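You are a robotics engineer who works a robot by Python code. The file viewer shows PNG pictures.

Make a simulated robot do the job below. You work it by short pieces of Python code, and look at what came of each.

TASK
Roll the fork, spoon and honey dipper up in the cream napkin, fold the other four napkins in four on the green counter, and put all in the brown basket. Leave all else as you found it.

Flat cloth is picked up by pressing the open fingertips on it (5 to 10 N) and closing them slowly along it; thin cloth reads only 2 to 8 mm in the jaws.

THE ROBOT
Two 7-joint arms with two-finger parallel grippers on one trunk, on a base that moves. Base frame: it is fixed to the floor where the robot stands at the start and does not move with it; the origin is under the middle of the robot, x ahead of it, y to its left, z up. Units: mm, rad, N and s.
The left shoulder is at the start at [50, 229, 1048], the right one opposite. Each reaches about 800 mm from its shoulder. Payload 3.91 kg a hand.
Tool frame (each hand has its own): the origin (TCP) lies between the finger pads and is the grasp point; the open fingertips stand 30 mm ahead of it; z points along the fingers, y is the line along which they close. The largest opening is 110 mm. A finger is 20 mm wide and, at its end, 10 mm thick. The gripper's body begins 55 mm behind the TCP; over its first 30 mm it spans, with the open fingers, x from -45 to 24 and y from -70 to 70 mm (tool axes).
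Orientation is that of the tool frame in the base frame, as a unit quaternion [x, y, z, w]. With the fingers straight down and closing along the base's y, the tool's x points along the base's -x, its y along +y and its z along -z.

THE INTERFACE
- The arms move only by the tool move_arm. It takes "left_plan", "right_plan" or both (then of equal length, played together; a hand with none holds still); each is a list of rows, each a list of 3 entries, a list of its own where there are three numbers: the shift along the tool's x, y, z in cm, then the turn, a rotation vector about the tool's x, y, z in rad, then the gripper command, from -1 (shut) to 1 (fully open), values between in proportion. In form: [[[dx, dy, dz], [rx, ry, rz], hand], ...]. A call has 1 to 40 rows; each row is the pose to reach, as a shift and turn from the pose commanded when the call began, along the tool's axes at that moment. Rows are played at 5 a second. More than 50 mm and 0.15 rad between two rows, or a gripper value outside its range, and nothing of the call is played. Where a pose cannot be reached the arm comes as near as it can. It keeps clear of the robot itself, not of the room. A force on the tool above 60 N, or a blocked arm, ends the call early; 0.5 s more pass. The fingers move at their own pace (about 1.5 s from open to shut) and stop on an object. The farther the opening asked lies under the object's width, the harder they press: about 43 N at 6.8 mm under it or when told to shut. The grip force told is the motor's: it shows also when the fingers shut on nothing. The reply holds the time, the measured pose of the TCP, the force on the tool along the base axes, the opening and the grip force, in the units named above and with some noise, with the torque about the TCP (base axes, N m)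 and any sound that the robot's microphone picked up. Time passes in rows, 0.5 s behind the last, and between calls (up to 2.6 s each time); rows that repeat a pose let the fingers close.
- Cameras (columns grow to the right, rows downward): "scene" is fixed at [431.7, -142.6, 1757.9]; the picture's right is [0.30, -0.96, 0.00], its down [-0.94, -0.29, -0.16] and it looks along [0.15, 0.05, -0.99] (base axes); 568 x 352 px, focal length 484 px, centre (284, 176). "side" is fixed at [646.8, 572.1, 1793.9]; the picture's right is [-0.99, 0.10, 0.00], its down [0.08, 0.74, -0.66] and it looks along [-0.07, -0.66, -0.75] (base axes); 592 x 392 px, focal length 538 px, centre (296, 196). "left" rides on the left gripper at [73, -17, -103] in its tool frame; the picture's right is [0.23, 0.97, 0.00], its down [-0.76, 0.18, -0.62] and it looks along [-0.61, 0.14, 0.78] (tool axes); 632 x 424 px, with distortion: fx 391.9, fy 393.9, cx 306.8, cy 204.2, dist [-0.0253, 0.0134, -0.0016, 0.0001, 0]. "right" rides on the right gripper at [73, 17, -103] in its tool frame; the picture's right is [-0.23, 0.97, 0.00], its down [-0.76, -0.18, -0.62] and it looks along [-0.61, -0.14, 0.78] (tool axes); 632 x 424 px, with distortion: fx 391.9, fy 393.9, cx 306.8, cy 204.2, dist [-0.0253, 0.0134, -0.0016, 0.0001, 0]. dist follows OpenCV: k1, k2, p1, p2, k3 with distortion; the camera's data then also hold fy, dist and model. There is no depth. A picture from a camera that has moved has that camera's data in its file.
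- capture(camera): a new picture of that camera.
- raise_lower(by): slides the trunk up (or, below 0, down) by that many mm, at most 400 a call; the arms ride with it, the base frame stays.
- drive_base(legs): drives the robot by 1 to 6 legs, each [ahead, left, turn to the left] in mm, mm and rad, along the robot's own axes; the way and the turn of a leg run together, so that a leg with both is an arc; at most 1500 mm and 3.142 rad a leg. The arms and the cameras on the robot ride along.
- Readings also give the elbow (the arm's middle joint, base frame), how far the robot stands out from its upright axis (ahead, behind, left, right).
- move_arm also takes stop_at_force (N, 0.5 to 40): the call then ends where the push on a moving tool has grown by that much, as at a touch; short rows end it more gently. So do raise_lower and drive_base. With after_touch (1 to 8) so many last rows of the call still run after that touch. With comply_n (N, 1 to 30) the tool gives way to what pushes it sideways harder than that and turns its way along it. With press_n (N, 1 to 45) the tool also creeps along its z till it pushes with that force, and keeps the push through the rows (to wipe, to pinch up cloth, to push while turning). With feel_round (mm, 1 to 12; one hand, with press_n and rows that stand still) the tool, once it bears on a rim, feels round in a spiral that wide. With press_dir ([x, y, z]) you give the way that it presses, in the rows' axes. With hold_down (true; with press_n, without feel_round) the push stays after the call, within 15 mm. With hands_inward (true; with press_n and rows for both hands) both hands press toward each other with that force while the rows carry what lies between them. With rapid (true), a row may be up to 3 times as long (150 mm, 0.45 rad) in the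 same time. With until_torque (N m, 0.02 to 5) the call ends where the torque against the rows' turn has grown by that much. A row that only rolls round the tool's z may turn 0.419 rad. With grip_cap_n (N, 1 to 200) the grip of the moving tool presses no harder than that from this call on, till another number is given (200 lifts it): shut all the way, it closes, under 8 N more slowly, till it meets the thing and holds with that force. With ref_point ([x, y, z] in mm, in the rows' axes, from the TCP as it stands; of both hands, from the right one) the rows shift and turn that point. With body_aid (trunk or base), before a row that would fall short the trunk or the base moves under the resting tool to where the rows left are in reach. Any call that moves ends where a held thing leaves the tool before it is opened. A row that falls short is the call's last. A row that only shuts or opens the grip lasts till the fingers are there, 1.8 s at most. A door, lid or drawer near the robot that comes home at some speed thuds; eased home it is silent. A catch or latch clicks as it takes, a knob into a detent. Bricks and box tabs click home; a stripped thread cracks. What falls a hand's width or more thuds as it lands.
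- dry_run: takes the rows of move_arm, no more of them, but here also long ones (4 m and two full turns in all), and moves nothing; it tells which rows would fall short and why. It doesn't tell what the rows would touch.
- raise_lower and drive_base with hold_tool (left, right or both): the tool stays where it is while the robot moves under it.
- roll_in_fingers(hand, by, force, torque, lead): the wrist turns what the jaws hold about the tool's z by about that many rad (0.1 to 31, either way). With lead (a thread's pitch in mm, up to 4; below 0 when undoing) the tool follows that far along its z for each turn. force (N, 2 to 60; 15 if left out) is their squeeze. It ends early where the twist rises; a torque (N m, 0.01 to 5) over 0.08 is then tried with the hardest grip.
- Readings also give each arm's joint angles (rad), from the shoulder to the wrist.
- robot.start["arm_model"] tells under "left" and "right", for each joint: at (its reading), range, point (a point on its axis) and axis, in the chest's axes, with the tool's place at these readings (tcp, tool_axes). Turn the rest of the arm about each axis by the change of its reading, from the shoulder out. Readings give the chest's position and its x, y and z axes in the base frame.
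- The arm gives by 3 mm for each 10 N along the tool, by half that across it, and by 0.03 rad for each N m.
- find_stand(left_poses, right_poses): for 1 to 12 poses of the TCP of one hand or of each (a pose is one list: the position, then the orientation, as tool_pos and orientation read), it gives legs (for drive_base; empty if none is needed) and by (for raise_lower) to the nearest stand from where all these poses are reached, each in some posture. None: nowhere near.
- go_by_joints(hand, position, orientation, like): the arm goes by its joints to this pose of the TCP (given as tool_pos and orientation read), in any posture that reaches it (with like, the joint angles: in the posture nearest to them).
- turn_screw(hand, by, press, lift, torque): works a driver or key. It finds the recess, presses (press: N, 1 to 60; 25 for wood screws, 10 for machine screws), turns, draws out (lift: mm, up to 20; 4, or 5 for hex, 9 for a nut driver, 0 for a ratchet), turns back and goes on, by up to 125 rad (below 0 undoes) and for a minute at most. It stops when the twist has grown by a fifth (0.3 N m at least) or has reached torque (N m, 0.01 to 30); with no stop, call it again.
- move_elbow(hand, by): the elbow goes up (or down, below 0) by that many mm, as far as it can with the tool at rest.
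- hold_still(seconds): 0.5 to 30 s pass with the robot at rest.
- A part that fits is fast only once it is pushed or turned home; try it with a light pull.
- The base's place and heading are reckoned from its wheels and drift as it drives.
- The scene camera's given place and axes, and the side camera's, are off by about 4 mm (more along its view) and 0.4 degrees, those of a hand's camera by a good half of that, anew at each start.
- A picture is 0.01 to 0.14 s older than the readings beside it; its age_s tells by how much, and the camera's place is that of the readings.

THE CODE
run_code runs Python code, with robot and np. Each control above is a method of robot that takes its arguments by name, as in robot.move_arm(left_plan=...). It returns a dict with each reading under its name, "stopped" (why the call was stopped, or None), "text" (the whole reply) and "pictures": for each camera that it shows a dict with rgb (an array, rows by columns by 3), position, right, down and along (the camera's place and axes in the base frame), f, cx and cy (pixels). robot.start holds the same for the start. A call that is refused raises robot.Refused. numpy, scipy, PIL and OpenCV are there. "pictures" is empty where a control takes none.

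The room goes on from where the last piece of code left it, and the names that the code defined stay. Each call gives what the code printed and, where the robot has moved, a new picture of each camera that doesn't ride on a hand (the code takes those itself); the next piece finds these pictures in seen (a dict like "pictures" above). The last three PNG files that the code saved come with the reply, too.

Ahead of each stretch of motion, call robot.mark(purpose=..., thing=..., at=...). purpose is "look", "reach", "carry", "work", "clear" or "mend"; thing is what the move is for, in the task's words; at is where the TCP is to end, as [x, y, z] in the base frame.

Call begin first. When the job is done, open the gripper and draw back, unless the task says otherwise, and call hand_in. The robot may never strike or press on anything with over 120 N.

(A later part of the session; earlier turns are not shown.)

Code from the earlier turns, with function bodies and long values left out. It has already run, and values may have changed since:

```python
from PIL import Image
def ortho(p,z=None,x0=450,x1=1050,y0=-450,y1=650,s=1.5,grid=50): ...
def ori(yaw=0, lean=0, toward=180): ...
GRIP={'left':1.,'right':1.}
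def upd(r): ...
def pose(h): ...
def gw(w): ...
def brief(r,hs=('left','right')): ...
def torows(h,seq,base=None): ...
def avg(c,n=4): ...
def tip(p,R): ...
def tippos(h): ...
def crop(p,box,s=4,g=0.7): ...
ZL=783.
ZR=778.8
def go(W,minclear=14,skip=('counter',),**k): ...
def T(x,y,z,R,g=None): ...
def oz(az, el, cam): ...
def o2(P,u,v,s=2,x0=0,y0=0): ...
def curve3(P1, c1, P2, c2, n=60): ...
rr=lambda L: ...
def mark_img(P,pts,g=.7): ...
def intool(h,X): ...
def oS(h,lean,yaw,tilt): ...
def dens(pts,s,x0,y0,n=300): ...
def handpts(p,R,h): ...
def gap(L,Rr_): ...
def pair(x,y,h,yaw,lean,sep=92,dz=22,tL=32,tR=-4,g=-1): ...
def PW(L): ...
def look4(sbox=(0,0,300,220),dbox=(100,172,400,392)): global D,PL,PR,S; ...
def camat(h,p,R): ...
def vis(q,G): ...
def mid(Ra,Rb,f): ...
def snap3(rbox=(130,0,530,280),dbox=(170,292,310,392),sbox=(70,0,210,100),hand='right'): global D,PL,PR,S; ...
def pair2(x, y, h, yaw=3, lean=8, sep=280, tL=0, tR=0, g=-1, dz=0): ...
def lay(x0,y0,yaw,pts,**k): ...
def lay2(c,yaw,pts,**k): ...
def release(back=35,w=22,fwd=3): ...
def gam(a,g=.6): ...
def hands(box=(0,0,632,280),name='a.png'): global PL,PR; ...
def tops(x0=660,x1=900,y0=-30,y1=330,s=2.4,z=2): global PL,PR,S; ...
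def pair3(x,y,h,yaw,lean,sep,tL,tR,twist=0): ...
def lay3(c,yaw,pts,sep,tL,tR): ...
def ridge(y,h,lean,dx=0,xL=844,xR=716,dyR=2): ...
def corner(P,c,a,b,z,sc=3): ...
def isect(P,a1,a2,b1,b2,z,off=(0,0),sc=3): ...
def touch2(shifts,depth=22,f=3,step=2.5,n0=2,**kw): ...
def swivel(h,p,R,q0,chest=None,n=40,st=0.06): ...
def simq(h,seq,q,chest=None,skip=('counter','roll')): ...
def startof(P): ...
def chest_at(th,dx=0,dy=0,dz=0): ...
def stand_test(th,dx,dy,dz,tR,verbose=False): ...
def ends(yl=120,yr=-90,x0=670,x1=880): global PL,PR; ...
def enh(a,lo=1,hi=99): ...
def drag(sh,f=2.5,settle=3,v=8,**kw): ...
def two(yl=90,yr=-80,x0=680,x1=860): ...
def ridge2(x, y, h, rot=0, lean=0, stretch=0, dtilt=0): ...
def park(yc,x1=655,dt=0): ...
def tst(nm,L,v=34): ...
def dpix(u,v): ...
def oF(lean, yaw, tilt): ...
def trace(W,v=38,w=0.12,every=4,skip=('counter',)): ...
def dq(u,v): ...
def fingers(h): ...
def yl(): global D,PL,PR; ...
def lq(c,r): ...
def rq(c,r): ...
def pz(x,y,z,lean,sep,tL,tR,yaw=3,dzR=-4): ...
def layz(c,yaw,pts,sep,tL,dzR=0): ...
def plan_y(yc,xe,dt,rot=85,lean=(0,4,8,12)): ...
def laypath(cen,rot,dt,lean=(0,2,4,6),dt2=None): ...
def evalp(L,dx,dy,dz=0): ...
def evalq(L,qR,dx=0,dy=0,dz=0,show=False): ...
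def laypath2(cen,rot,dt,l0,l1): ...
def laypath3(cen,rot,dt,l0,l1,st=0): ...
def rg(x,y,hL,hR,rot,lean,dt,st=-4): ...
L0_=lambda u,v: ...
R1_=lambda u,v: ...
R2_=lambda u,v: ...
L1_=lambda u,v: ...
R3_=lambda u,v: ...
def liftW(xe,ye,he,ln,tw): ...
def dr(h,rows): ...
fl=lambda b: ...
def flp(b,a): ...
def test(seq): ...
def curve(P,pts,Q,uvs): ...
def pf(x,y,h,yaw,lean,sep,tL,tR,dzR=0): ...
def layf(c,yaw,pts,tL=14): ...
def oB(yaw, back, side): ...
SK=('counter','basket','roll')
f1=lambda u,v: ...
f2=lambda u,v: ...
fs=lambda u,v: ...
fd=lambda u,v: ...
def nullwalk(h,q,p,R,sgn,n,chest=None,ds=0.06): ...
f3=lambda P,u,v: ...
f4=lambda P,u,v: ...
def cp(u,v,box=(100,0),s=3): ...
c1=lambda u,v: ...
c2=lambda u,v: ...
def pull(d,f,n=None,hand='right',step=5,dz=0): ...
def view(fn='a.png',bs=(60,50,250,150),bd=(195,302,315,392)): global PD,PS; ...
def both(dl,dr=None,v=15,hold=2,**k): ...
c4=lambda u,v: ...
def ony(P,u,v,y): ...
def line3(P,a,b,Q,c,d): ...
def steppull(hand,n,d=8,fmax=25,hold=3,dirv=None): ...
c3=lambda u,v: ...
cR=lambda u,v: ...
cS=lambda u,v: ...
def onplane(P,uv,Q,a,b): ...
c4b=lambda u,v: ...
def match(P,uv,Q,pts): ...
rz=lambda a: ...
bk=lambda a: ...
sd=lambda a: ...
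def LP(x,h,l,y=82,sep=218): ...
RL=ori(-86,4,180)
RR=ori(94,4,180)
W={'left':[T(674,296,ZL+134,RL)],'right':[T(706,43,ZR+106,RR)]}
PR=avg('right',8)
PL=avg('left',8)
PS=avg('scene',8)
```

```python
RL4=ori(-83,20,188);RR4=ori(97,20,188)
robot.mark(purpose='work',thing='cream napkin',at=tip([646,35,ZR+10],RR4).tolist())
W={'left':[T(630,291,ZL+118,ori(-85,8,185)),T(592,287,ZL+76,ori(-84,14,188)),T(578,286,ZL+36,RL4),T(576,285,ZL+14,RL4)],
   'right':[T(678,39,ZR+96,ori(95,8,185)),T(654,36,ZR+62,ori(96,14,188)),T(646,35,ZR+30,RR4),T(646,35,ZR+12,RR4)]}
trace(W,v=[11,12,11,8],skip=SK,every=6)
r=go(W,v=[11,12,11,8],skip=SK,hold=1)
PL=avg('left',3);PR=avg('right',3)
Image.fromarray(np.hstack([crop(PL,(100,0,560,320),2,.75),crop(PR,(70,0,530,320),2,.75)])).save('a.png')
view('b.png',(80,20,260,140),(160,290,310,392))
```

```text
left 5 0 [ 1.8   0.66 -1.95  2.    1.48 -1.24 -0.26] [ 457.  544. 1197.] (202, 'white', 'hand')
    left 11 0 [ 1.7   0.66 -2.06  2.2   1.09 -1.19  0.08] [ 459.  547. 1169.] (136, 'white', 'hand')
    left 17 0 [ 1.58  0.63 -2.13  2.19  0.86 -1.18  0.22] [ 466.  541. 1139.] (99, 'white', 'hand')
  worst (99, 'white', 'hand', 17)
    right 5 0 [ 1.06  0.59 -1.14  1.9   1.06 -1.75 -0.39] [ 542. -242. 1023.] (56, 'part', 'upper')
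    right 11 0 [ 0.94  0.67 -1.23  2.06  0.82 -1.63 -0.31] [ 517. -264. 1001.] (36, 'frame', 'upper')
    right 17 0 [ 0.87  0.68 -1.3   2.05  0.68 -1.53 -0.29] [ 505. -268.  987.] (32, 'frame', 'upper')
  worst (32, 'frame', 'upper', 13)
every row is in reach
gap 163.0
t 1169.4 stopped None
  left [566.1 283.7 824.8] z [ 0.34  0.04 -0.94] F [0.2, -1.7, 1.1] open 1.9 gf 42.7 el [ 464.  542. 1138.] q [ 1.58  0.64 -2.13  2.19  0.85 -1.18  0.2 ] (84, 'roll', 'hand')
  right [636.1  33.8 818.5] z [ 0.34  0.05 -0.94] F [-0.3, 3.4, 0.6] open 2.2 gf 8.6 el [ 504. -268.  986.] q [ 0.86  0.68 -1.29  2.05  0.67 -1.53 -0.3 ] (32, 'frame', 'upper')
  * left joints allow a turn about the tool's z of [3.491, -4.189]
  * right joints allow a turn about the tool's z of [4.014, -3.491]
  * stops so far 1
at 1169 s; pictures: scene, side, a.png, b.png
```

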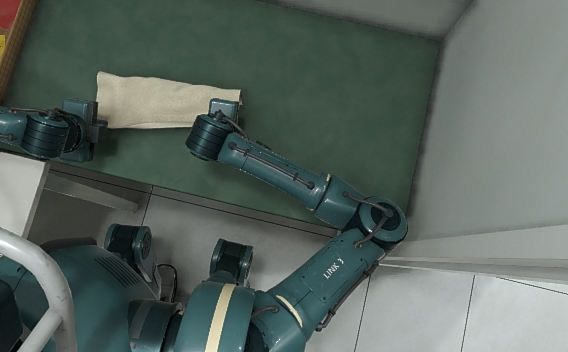

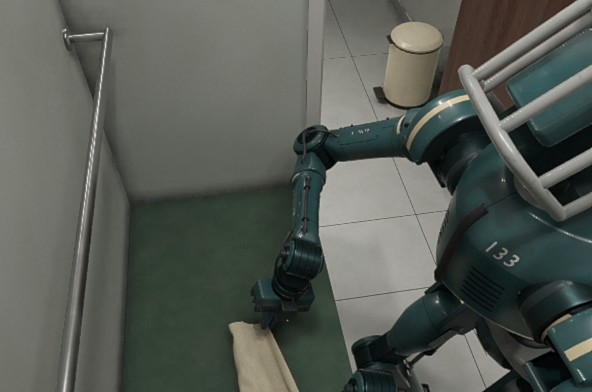

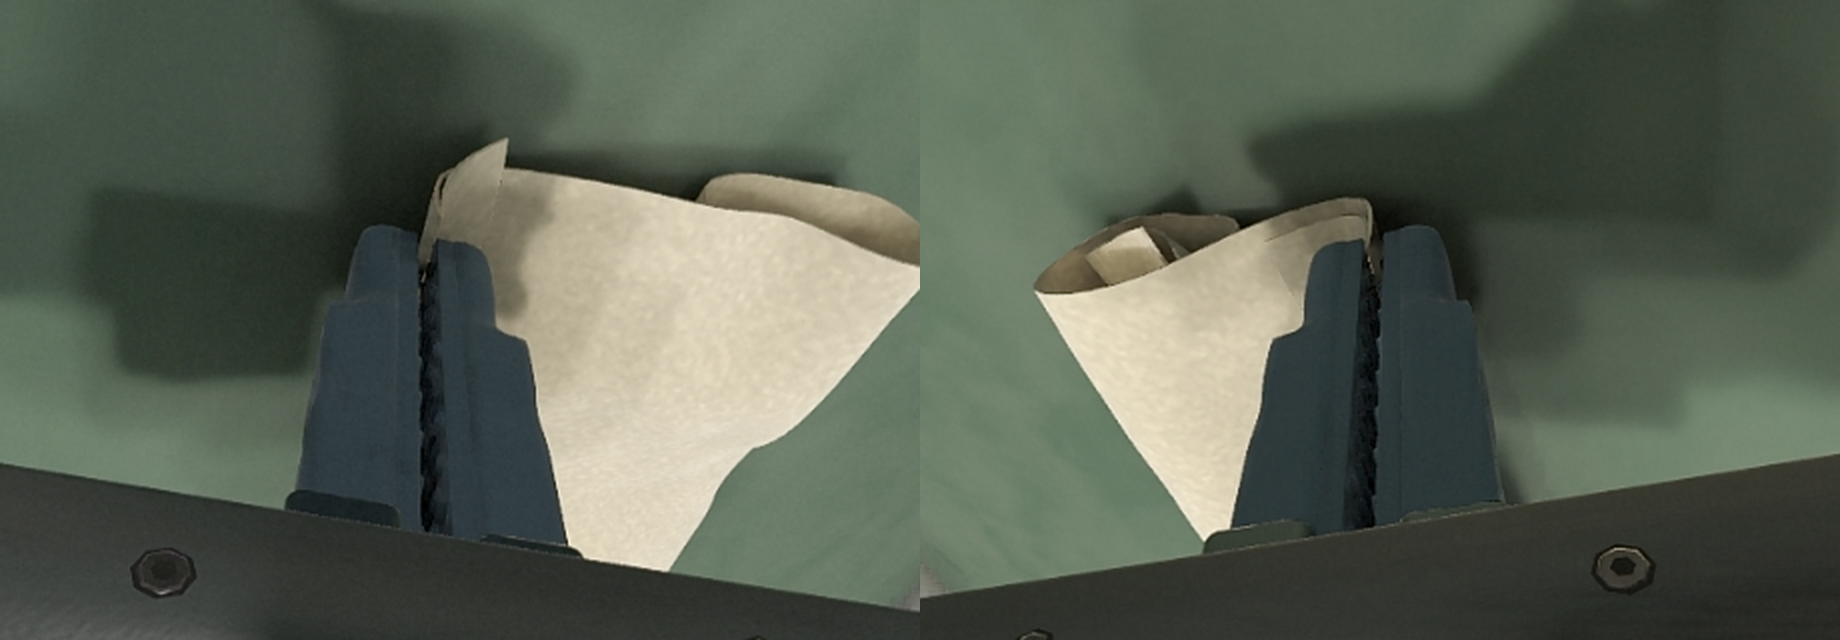

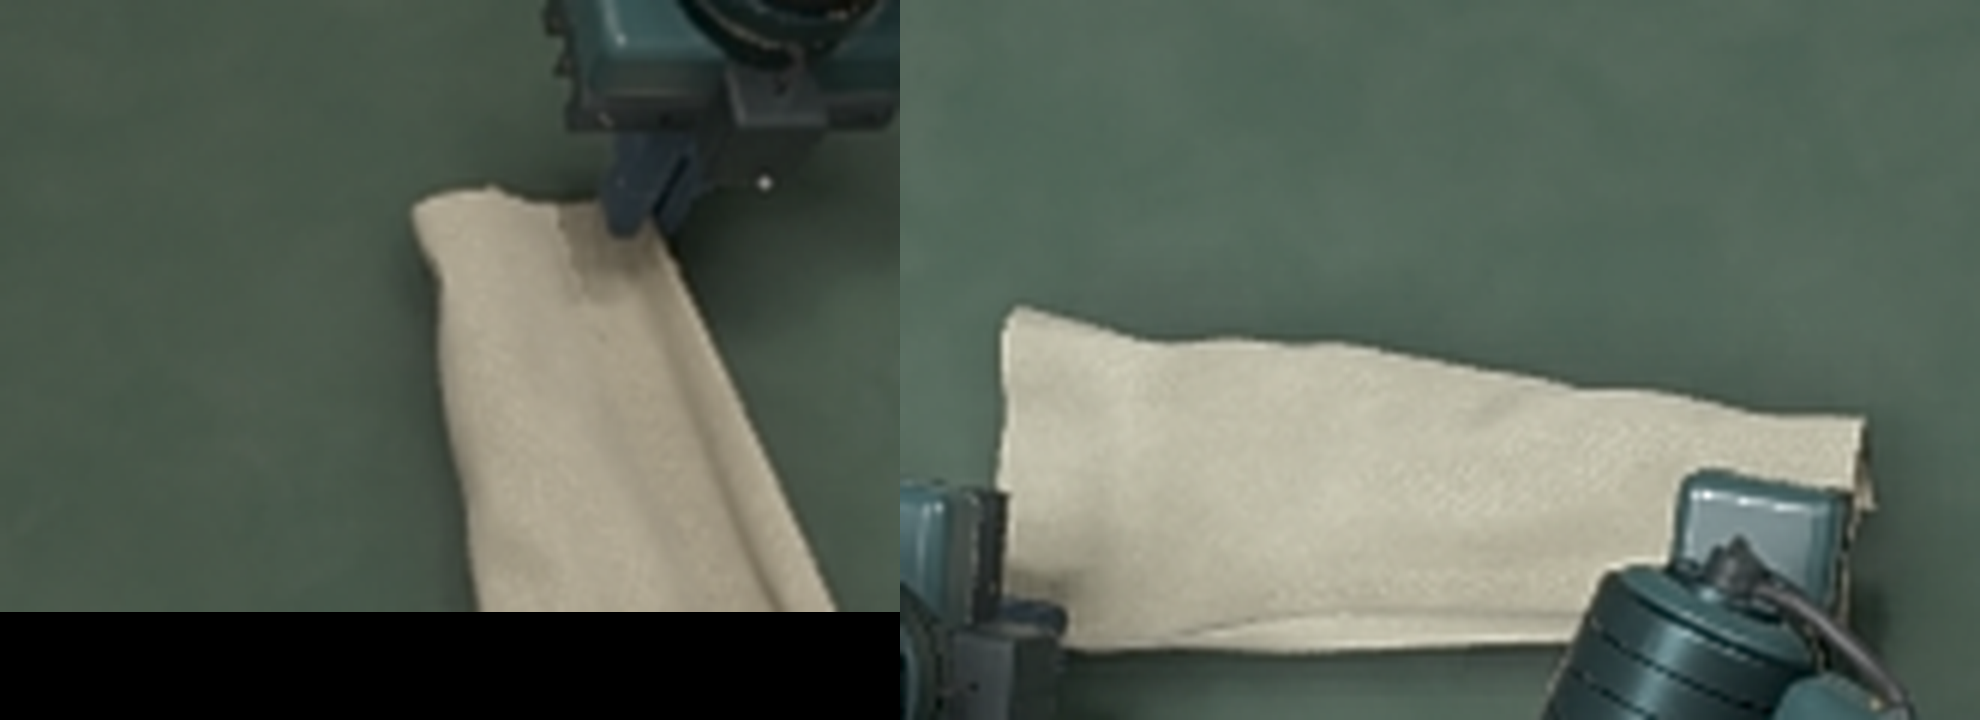

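```python
r=go({'left':[T(575,283,ZL+7,RL4)],'right':[T(645,37,ZR+6,RR4)]},v=4,skip=SK,quiet=True)
RL5=ori(-81);RR5=ori(99)
robot.mark(purpose='reach',thing='cream napkin roll',at=tip([702,48,ZR+55],RR5).tolist())
W={'left':[T(574,283,ZL+7,RL4,gw(13)),T(560,282,ZL+26,RL4,gw(16)),T(590,288,ZL+62,ori(-82,10,188),gw(48)),T(660,298,ZL+62,RL5,gw(84))],
   'right':[T(644,37,ZR+6,RR4,gw(13)),T(633,39,ZR+25,ori(97,16,188),gw(16)),T(652,43,ZR+58,ori(98,8,188),gw(48)),T(702,48,ZR+56,RR5,gw(84))]}
trace(W,v=[2,10,16,16],skip=SK,every=5)
r=go(W,v=[2,10,16,16],skip=SK,hold=1)
PL=avg('left',3);PR=avg('right',3)
Image.fromarray(np.hstack([crop(PL,(0,0,632,320),1,.75),crop(PR,(0,0,632,320),1,.75)])).save('a.png')
view('b.png',(80,20,260,140),(160,290,310,392))
```

```text
left 4 0 [ 1.65  0.66 -2.08  2.24  1.01 -1.2   0.16] [ 461.  546. 1156.] (123, 'white', 'hand')
    left 9 0 [ 1.7   0.61 -1.99  1.88  1.49 -1.19 -0.28] [ 470.  535. 1171.] (169, 'white', 'hand')
    left 12 0 [ 1.67  0.55 -1.96  1.67  1.63 -1.23 -0.45] [ 482.  519. 1165.] (185, 'back', 'hand')
  worst (96, 'white', 'hand', 0)
    right 4 0 [ 0.92  0.64 -1.23  2.04  0.86 -1.65 -0.32] [ 518. -257.  995.] (42, 'part', 'upper')
    right 9 0 [ 1.03  0.54 -1.17  1.76  1.09 -1.72 -0.52] [ 544. -228. 1012.] (71, 'part', 'upper')
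    right 12 0 [ 1.07  0.49 -1.16  1.59  1.13 -1.72 -0.62] [ 553. -211. 1018.] (87, 'part', 'upper')
  worst (34, 'frame', 'upper', 0)
every row is in reach
gap 159.7
t 1173.7 stopped None
  left [659.3 297.6 875.2] z [ 0.  0. -1.] F [0.1, 0.0, 0.6] open 84.3 gf 0.0 el [ 482.  520. 1161.] q [ 1.66  0.55 -1.94  1.67  1.62 -1.24 -0.44] (128, 'roll', 'hand')
  right [702.4  48.7 864.5] z [ 0. -0. -1.] F [0.3, 0.5, 1.0] open 84.9 gf 0.1 el [ 554. -210. 1019.] q [ 1.08  0.48 -1.17  1.59  1.14 -1.72 -0.62] (87, 'part', 'upper')
  * left joints allow a turn about the tool's z of [2.443, -3.491]
  * right joints allow a turn about the tool's z of [3.84, -2.443]
  * stops so far 1
at 1174 s; pictures: scene, side, a.png, b.png
```

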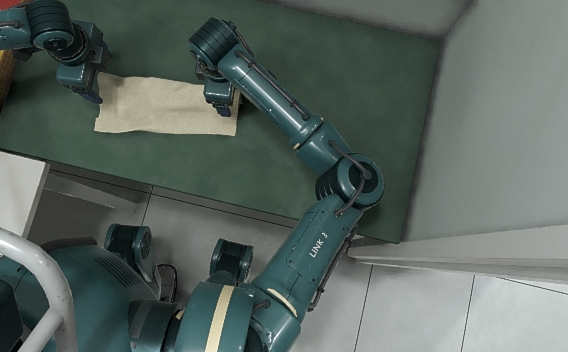

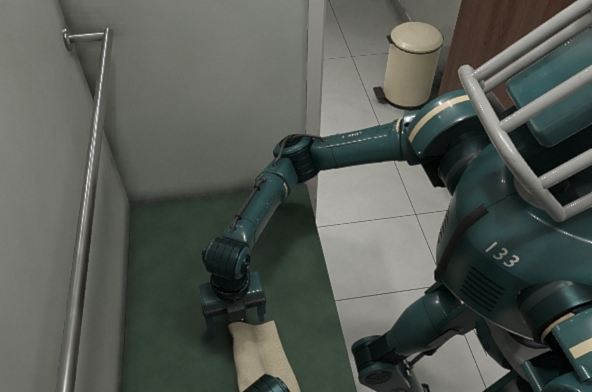

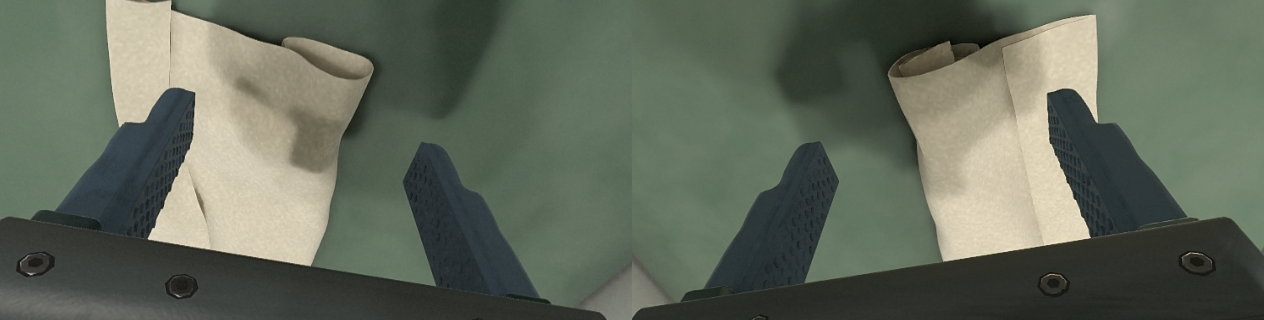

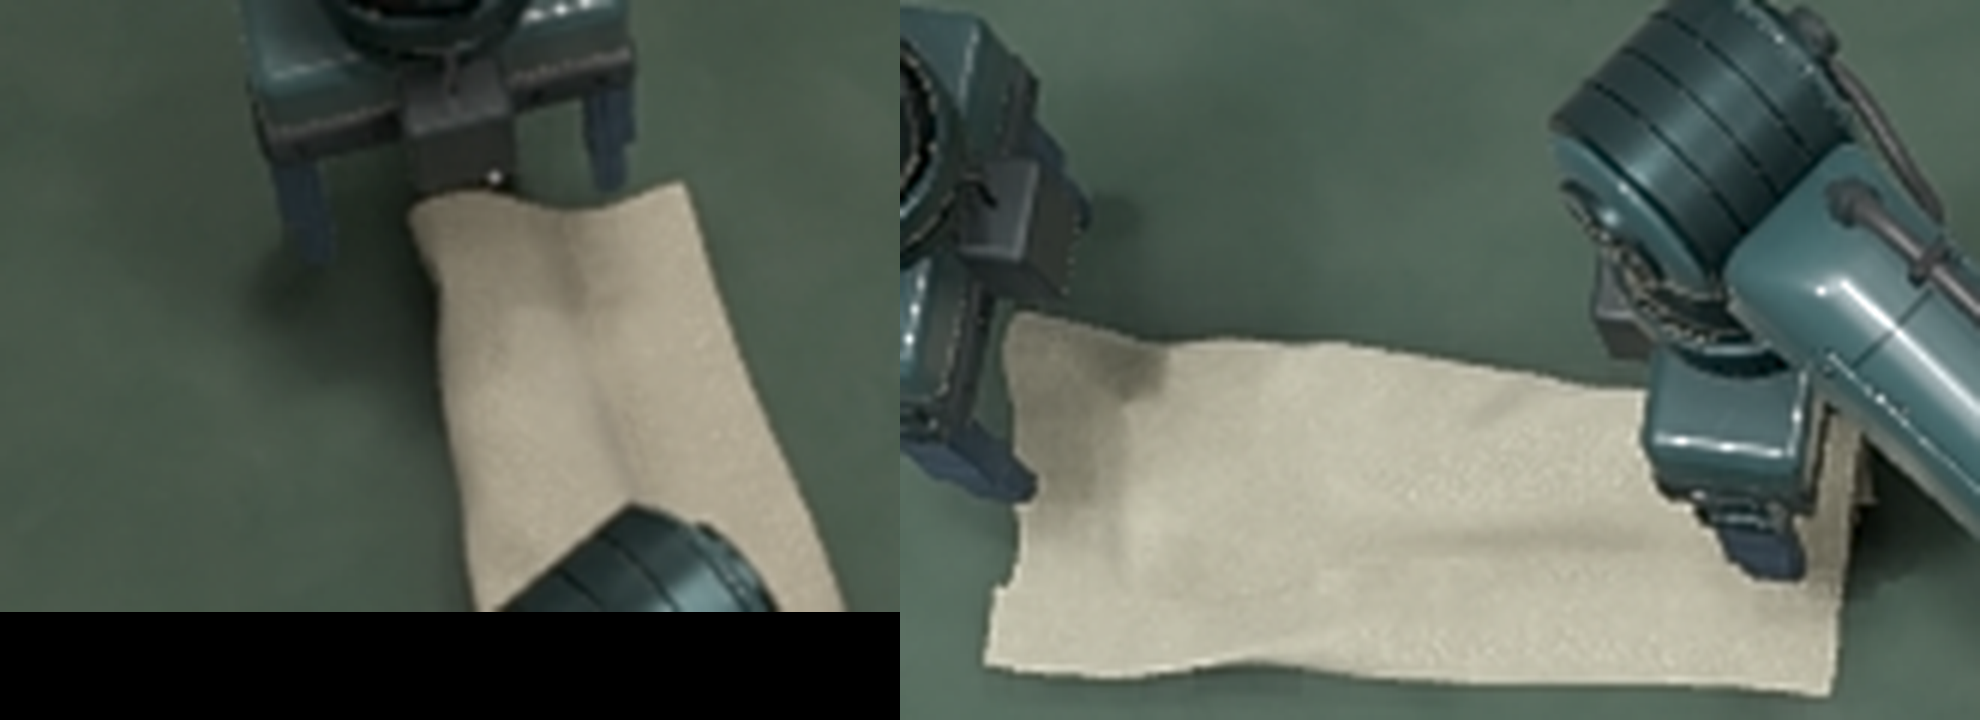

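```python
PR=avg('right',8);PL=avg('left',8);PS=avg('scene',8)
Image.fromarray(np.hstack([ortho(PL,788,540,760,200,340,5,10),ortho(PR,784,570,790,0,140,5,10)])).save('a.png')
Image.fromarray(ortho(PS,790,530,760,0,360,4,20)).save('b.png')
Image.fromarray(np.hstack([crop(PL,(90,0,400,270),3,.75),crop(PR,(230,0,490,270),3,.75)])).save('c.png')
```

```text
at 1174 s; pictures: a.png, b.png, c.png
```

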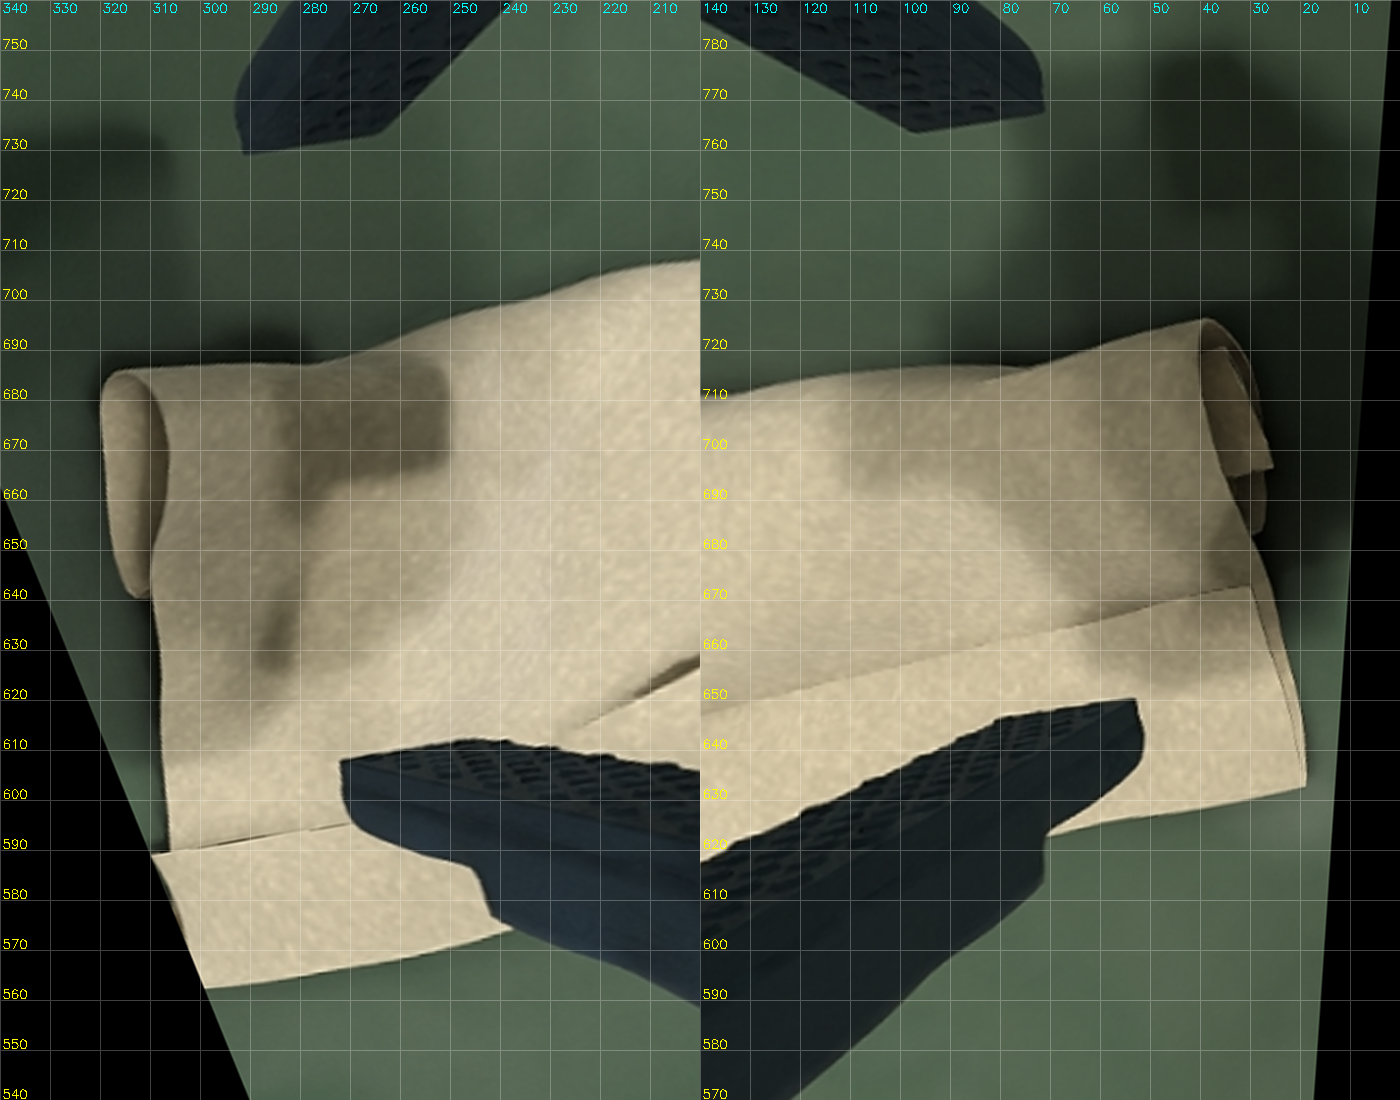

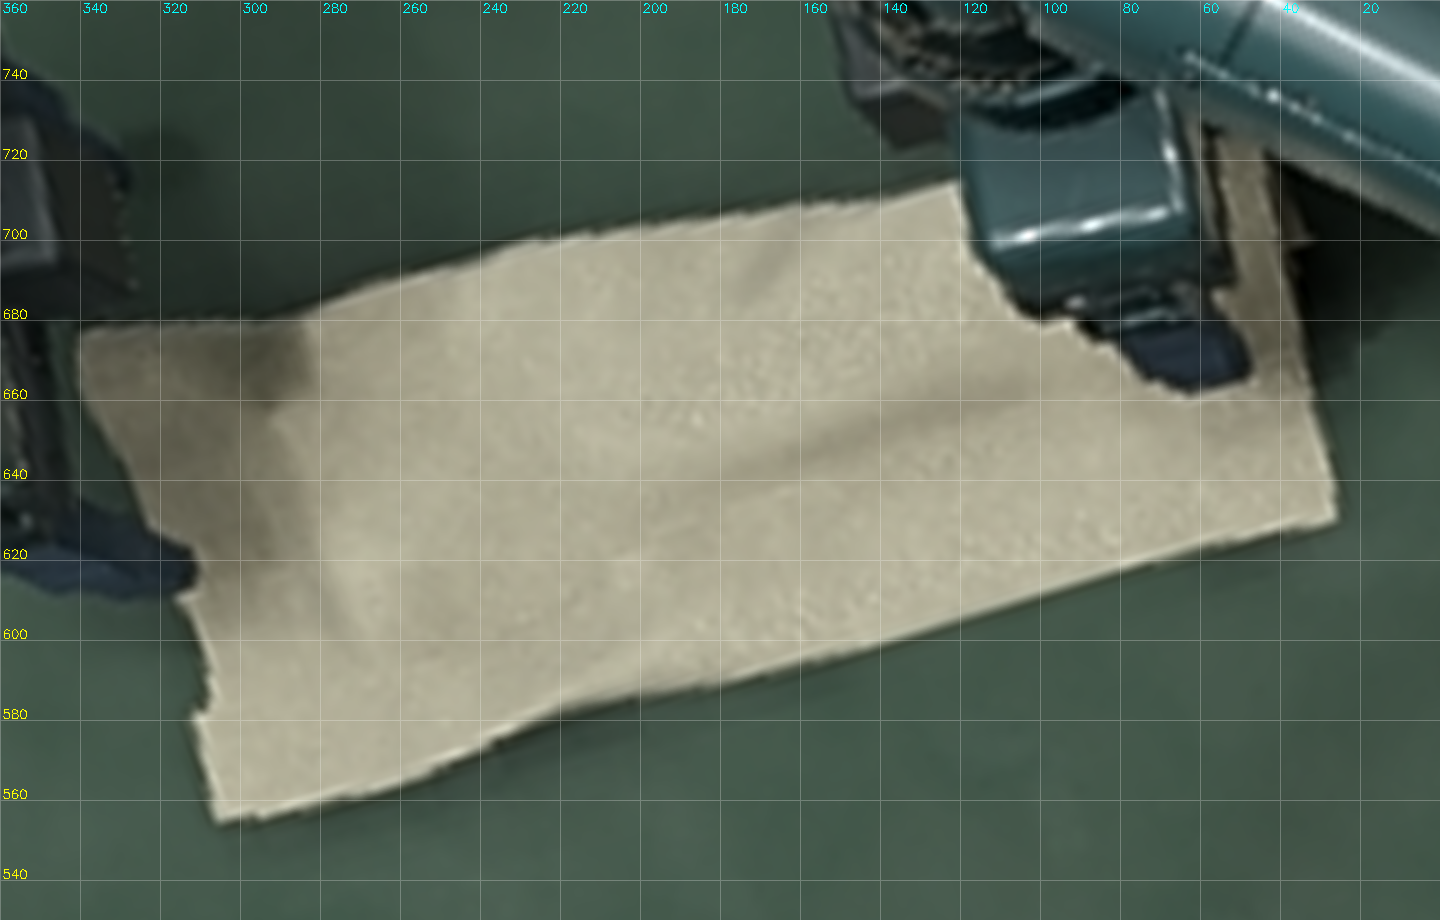

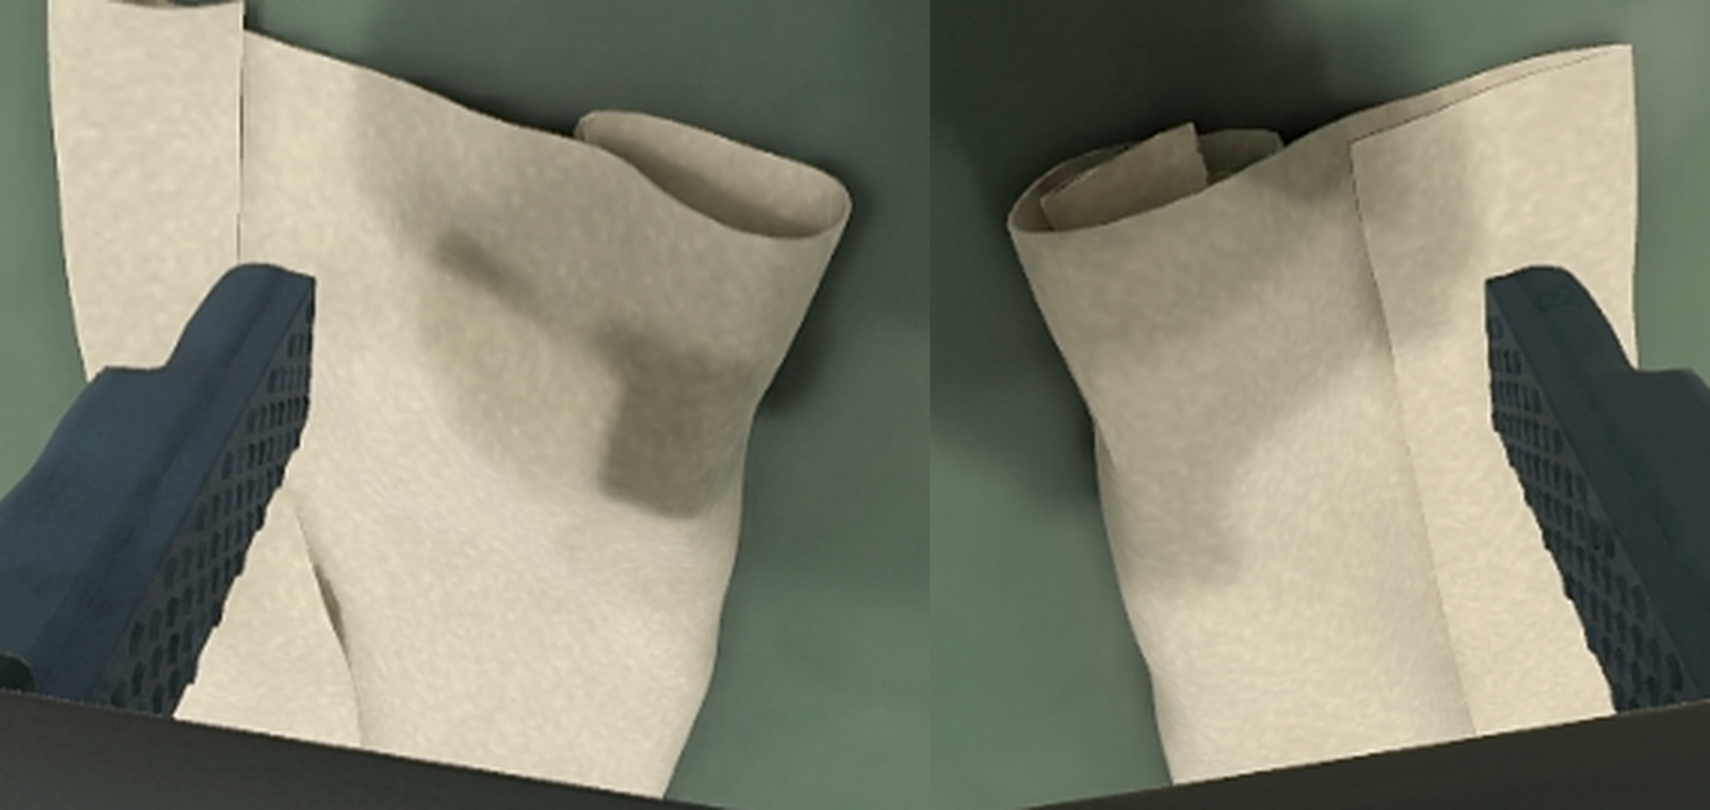

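```python
robot.mark(purpose='reach',thing='cream napkin roll',at=tip([708,43,ZR+3],RR5).tolist())
W={'left':[T(663,303,ZL+34,RL5,gw(62)),T(663.5,303.5,ZL+12,RL5,gw(58))],
   'right':[T(708,43.5,ZR+32,RR5,gw(54)),T(708,43,ZR+12,RR5,gw(48))]}
r=go(W,v=[11,8],skip=SK,hold=1)
PL=avg('left',3);PR=avg('right',3)
Image.fromarray(np.hstack([crop(PL,(120,20,480,300),2,.7),crop(PR,(150,20,510,300),2,.7)])).save('a.png')
Image.fromarray(np.hstack([ortho(PL,786,590,730,240,350,5,10),ortho(PR,782,630,770,0,110,5,10)])).save('b.png')
```

```text
t 1175.4 stopped None
  left [663.7 303.8 825.1] z [ 0.01  0.   -1.  ] F [0.1, 0.2, 0.8] open 58.3 gf 0.0 el [ 486.  514. 1138.] q [ 1.58  0.53 -2.    1.6   1.56 -1.15 -0.46] (86, 'roll', 'hand')
  right [708.   42.9 821.2] z [-0.    0.01 -1.  ] F [0.3, 0.5, 1.1] open 49.0 gf 0.0 el [ 546. -211. 1002.] q [ 1.02  0.48 -1.2   1.52  1.09 -1.63 -0.67] (64, 'roll', 'hand')
  * left joints allow a turn about the tool's z of [2.443, -3.491]
  * right joints allow a turn about the tool's z of [4.014, -2.443]
  * stops so far 1
at 1175 s; pictures: scene, side, a.png, b.png
```

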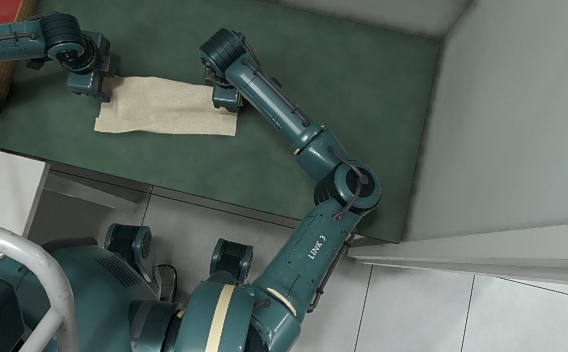

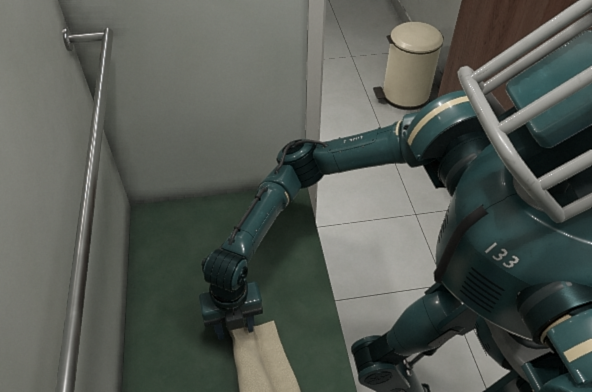

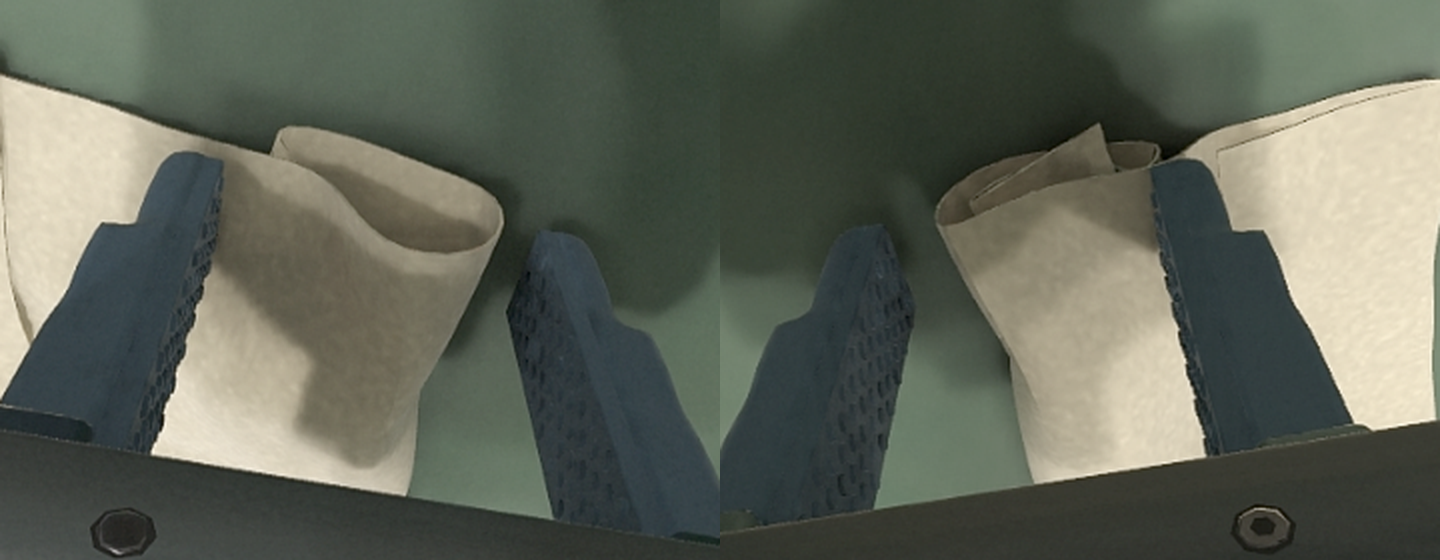

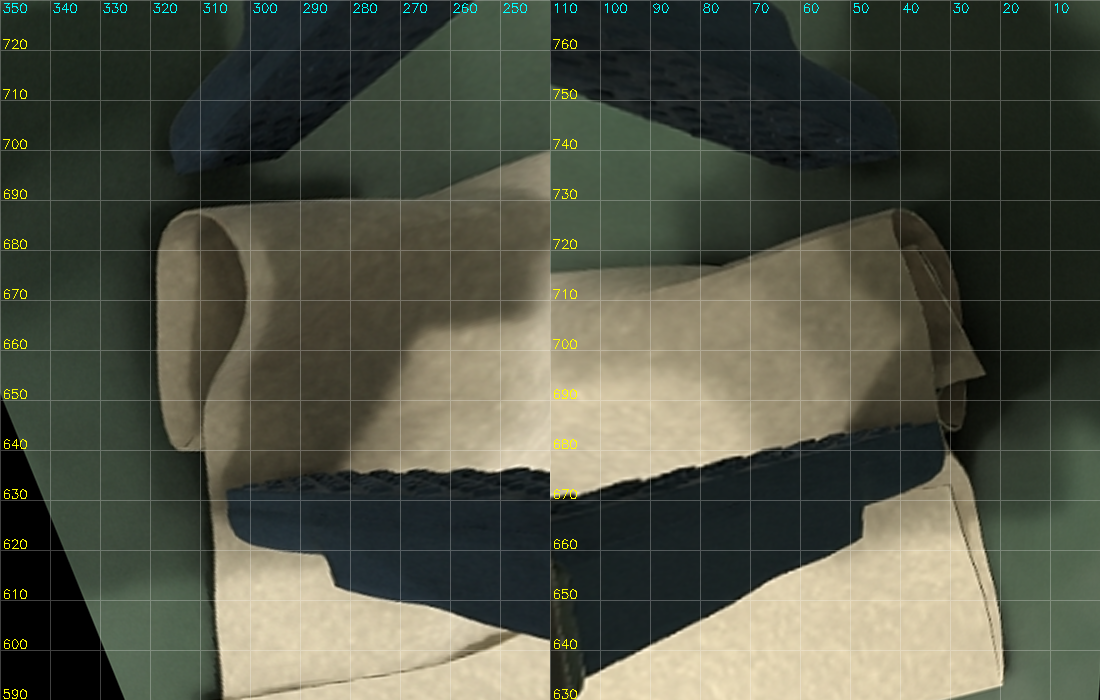

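```python
W={'left':[T(663.5,303.5,ZL+2.5,RL5)],'right':[T(707.5,43,ZR+2,RR5)]}
r=go(W,v=3,skip=SK,stop_at_force=3,ease=False)
print(tippos('left').round(1),tippos('right').round(1))
robot.mark(purpose='work',thing='cream napkin roll',at=tip([703,45,ZR+2],RR5).tolist())
def closeends(w0,sh,n=8,cap_n=20,dz=0):
    plan={}
    for h in w0:
        p,R=pose(h);s=np.array(sh[h],float);seq=[]
        for i in range(1,n+1):
            wi=w0[h]-(w0[h]-14)*i/n;seq.append((p+s*i/n+[0,0,dz],R,gw(wi)))
        seq+=[(p+s+[0,0,dz],R,-1)]*4
        plan[h+'_plan']=torows(h,seq);GRIP[h]=-1
    r=upd(robot.move_arm(**plan,grip_cap_n=cap_n));brief(r,list(w0));print('  tips',[tippos(h).round(1) for h in w0]);return r
r=closeends({'left':58,'right':48},{'left':[1,-3,0],'right':[-4,2.5,0]})
PL=avg('left',3);PR=avg('right',3)
Image.fromarray(np.hstack([crop(PL,(120,20,480,300),2,.7),crop(PR,(150,20,510,300),2,.7)])).save('a.png')
view('b.png',(80,20,260,140),(160,290,310,392))
```

```text
t 1176.6 stopped None
  left [663.7 303.3 815.8] z [-0. -0. -1.] F [0.5, -0.2, 1.4] open 58.3 gf 0.1 el [ 488.  512. 1132.] q [ 1.56  0.52 -2.    1.58  1.56 -1.14 -0.48] (80, 'roll', 'hand')
  right [707.3  42.4 810.9] z [ 0. -0. -1.] F [0.4, 0.6, 1.2] open 49.0 gf 0.1 el [ 544. -209.  998.] q [ 1.01  0.48 -1.21  1.51  1.07 -1.61 -0.67] (54, 'roll', 'hand')
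  * left joints allow a turn about the tool's z of [2.443, -3.491]
  * right joints allow a turn about the tool's z of [4.189, -2.443]
  * stops so far 1
[663.6 303.3 785.8] [707.3  42.3 780.9]
t 1191.0 stopped None
  left [664.1 300.3 816.2] z [-0.01  0.   -1.  ] F [0.2, 0.2, 3.4] open 3.1 gf 22.0 el [ 489.  509. 1131.] q [ 1.56  0.51 -1.99  1.57  1.56 -1.15 -0.48] (78, 'roll', 'hand')
  right [702.9  45.7 810.8] z [ 0. -0. -1.] F [0.8, 0.2, 3.3] open 3.1 gf 22.3 el [ 544. -209.  997.] q [ 1.    0.48 -1.21  1.53  1.07 -1.62 -0.66] (54, 'roll', 'hand')
  * left_mean force [0.2, 0.05, 3.39]
  * right_mean force [0.54, 0.33, 2.89]
  * left joints allow a turn about the tool's z of [2.443, -3.491]
  * right joints allow a turn about the tool's z of [4.189, -2.443]
  * stops so far 1
  tips [array([663.9, 300.3, 786.2]), array([702.9,  45.7, 780.8])]
at 1191 s; pictures: scene, side, a.png, b.png
```

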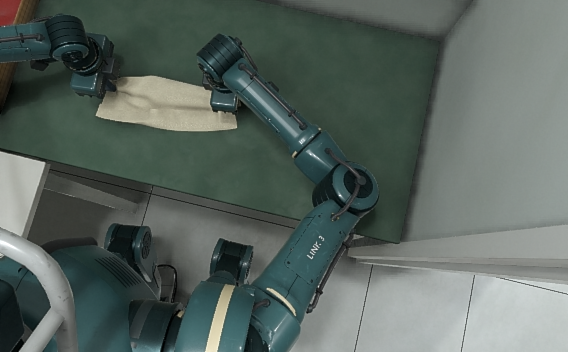

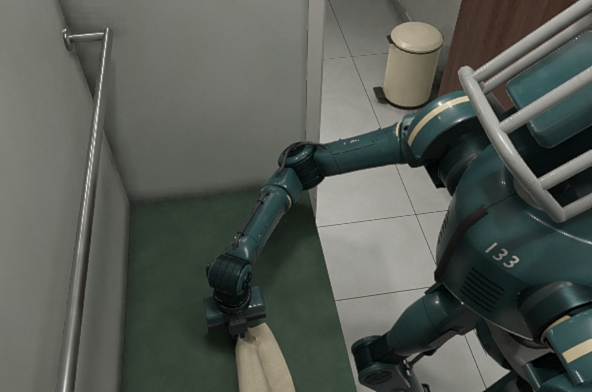

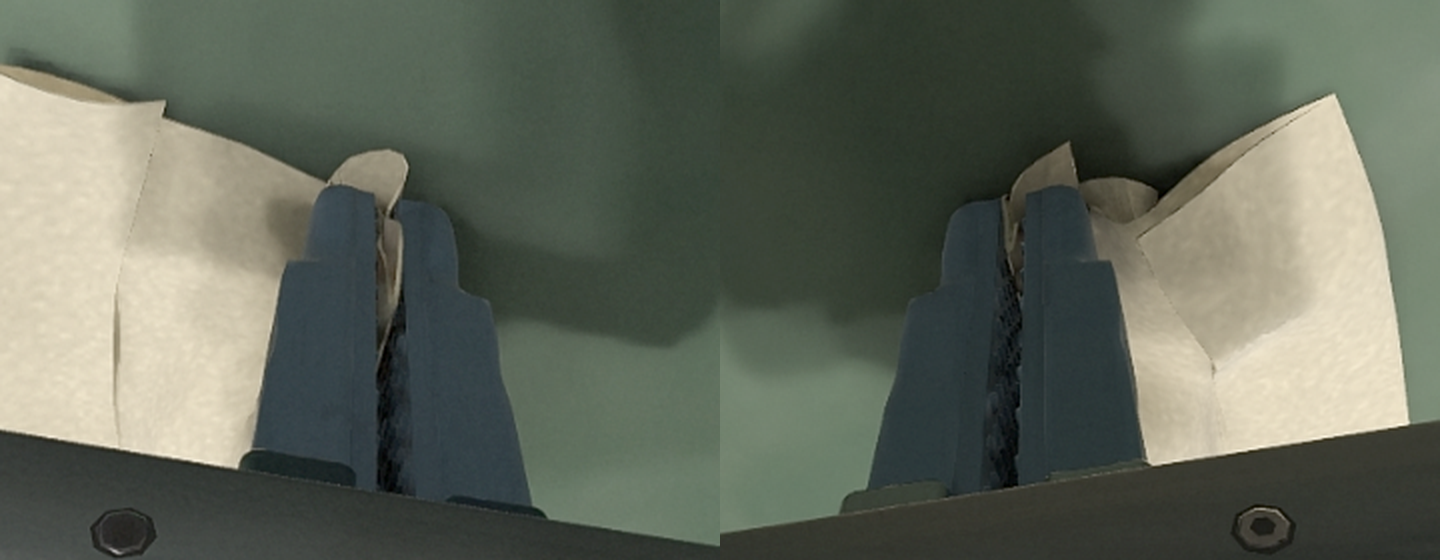

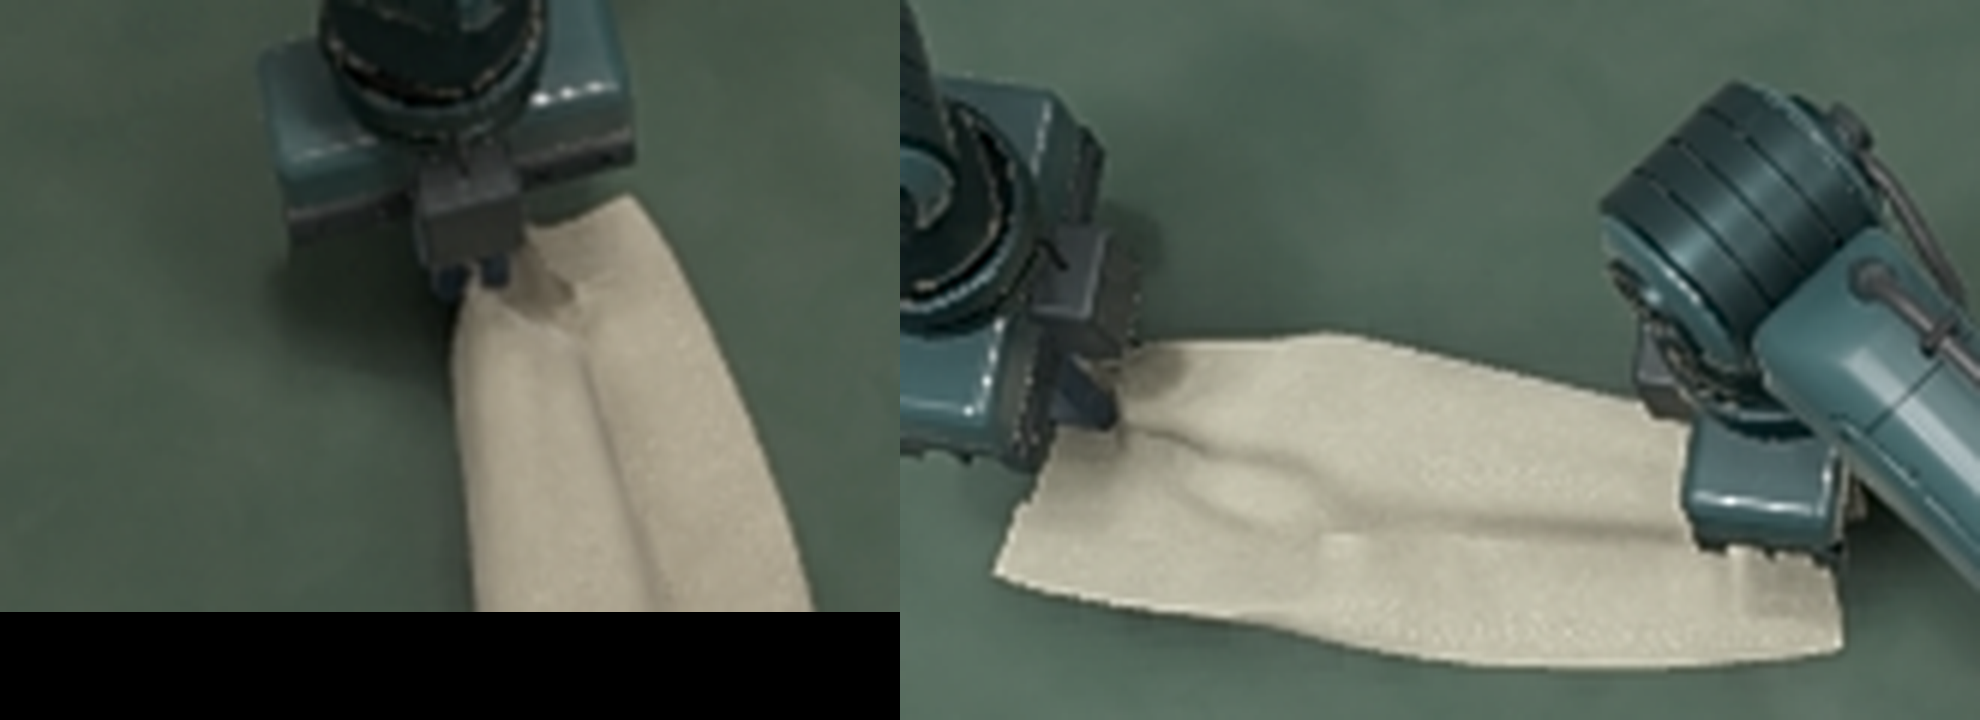

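```python
robot.mark(purpose='work',thing='cream napkin roll',at=tip([703,45,ZR+32],RR5).tolist())
r=both([0,0.5,30],[0,-0.5,30],v=7,hold=4)
PL=avg('left',3);PR=avg('right',3)
Image.fromarray(np.hstack([crop(PL,(120,20,480,300),2,.7),crop(PR,(150,20,510,300),2,.7)])).save('a.png')
view('b.png',(80,20,260,140),(160,290,310,392))
```

```text
t 1193.0 stopped None
  left [664.1 301.2 845. ] z [-0.01  0.   -1.  ] F [0.5, -0.2, -0.1] open 2.8 gf 22.2 el [ 485.  515. 1145.] q [ 1.6   0.53 -1.96  1.61  1.59 -1.2  -0.48] (102, 'roll', 'hand')
  right [703.3  45.4 840.5] z [ 0. -0. -1.] F [0.3, 0.8, 0.6] open 3.1 gf 22.2 el [ 549. -212. 1007.] q [ 1.04  0.49 -1.18  1.57  1.1  -1.68 -0.64] (83, 'roll', 'hand')
  * left_mean force [0.45, -0.26, -0.07]
  * right_mean force [0.25, 0.8, 0.53]
  * left joints allow a turn about the tool's z of [2.443, -3.491]
  * right joints allow a turn about the tool's z of [3.84, -2.443]
  * stops so far 1
tips [664. 301. 815.] [703.  45. 811.] 259.0
at 1193 s; pictures: scene, side, a.png, b.png
```

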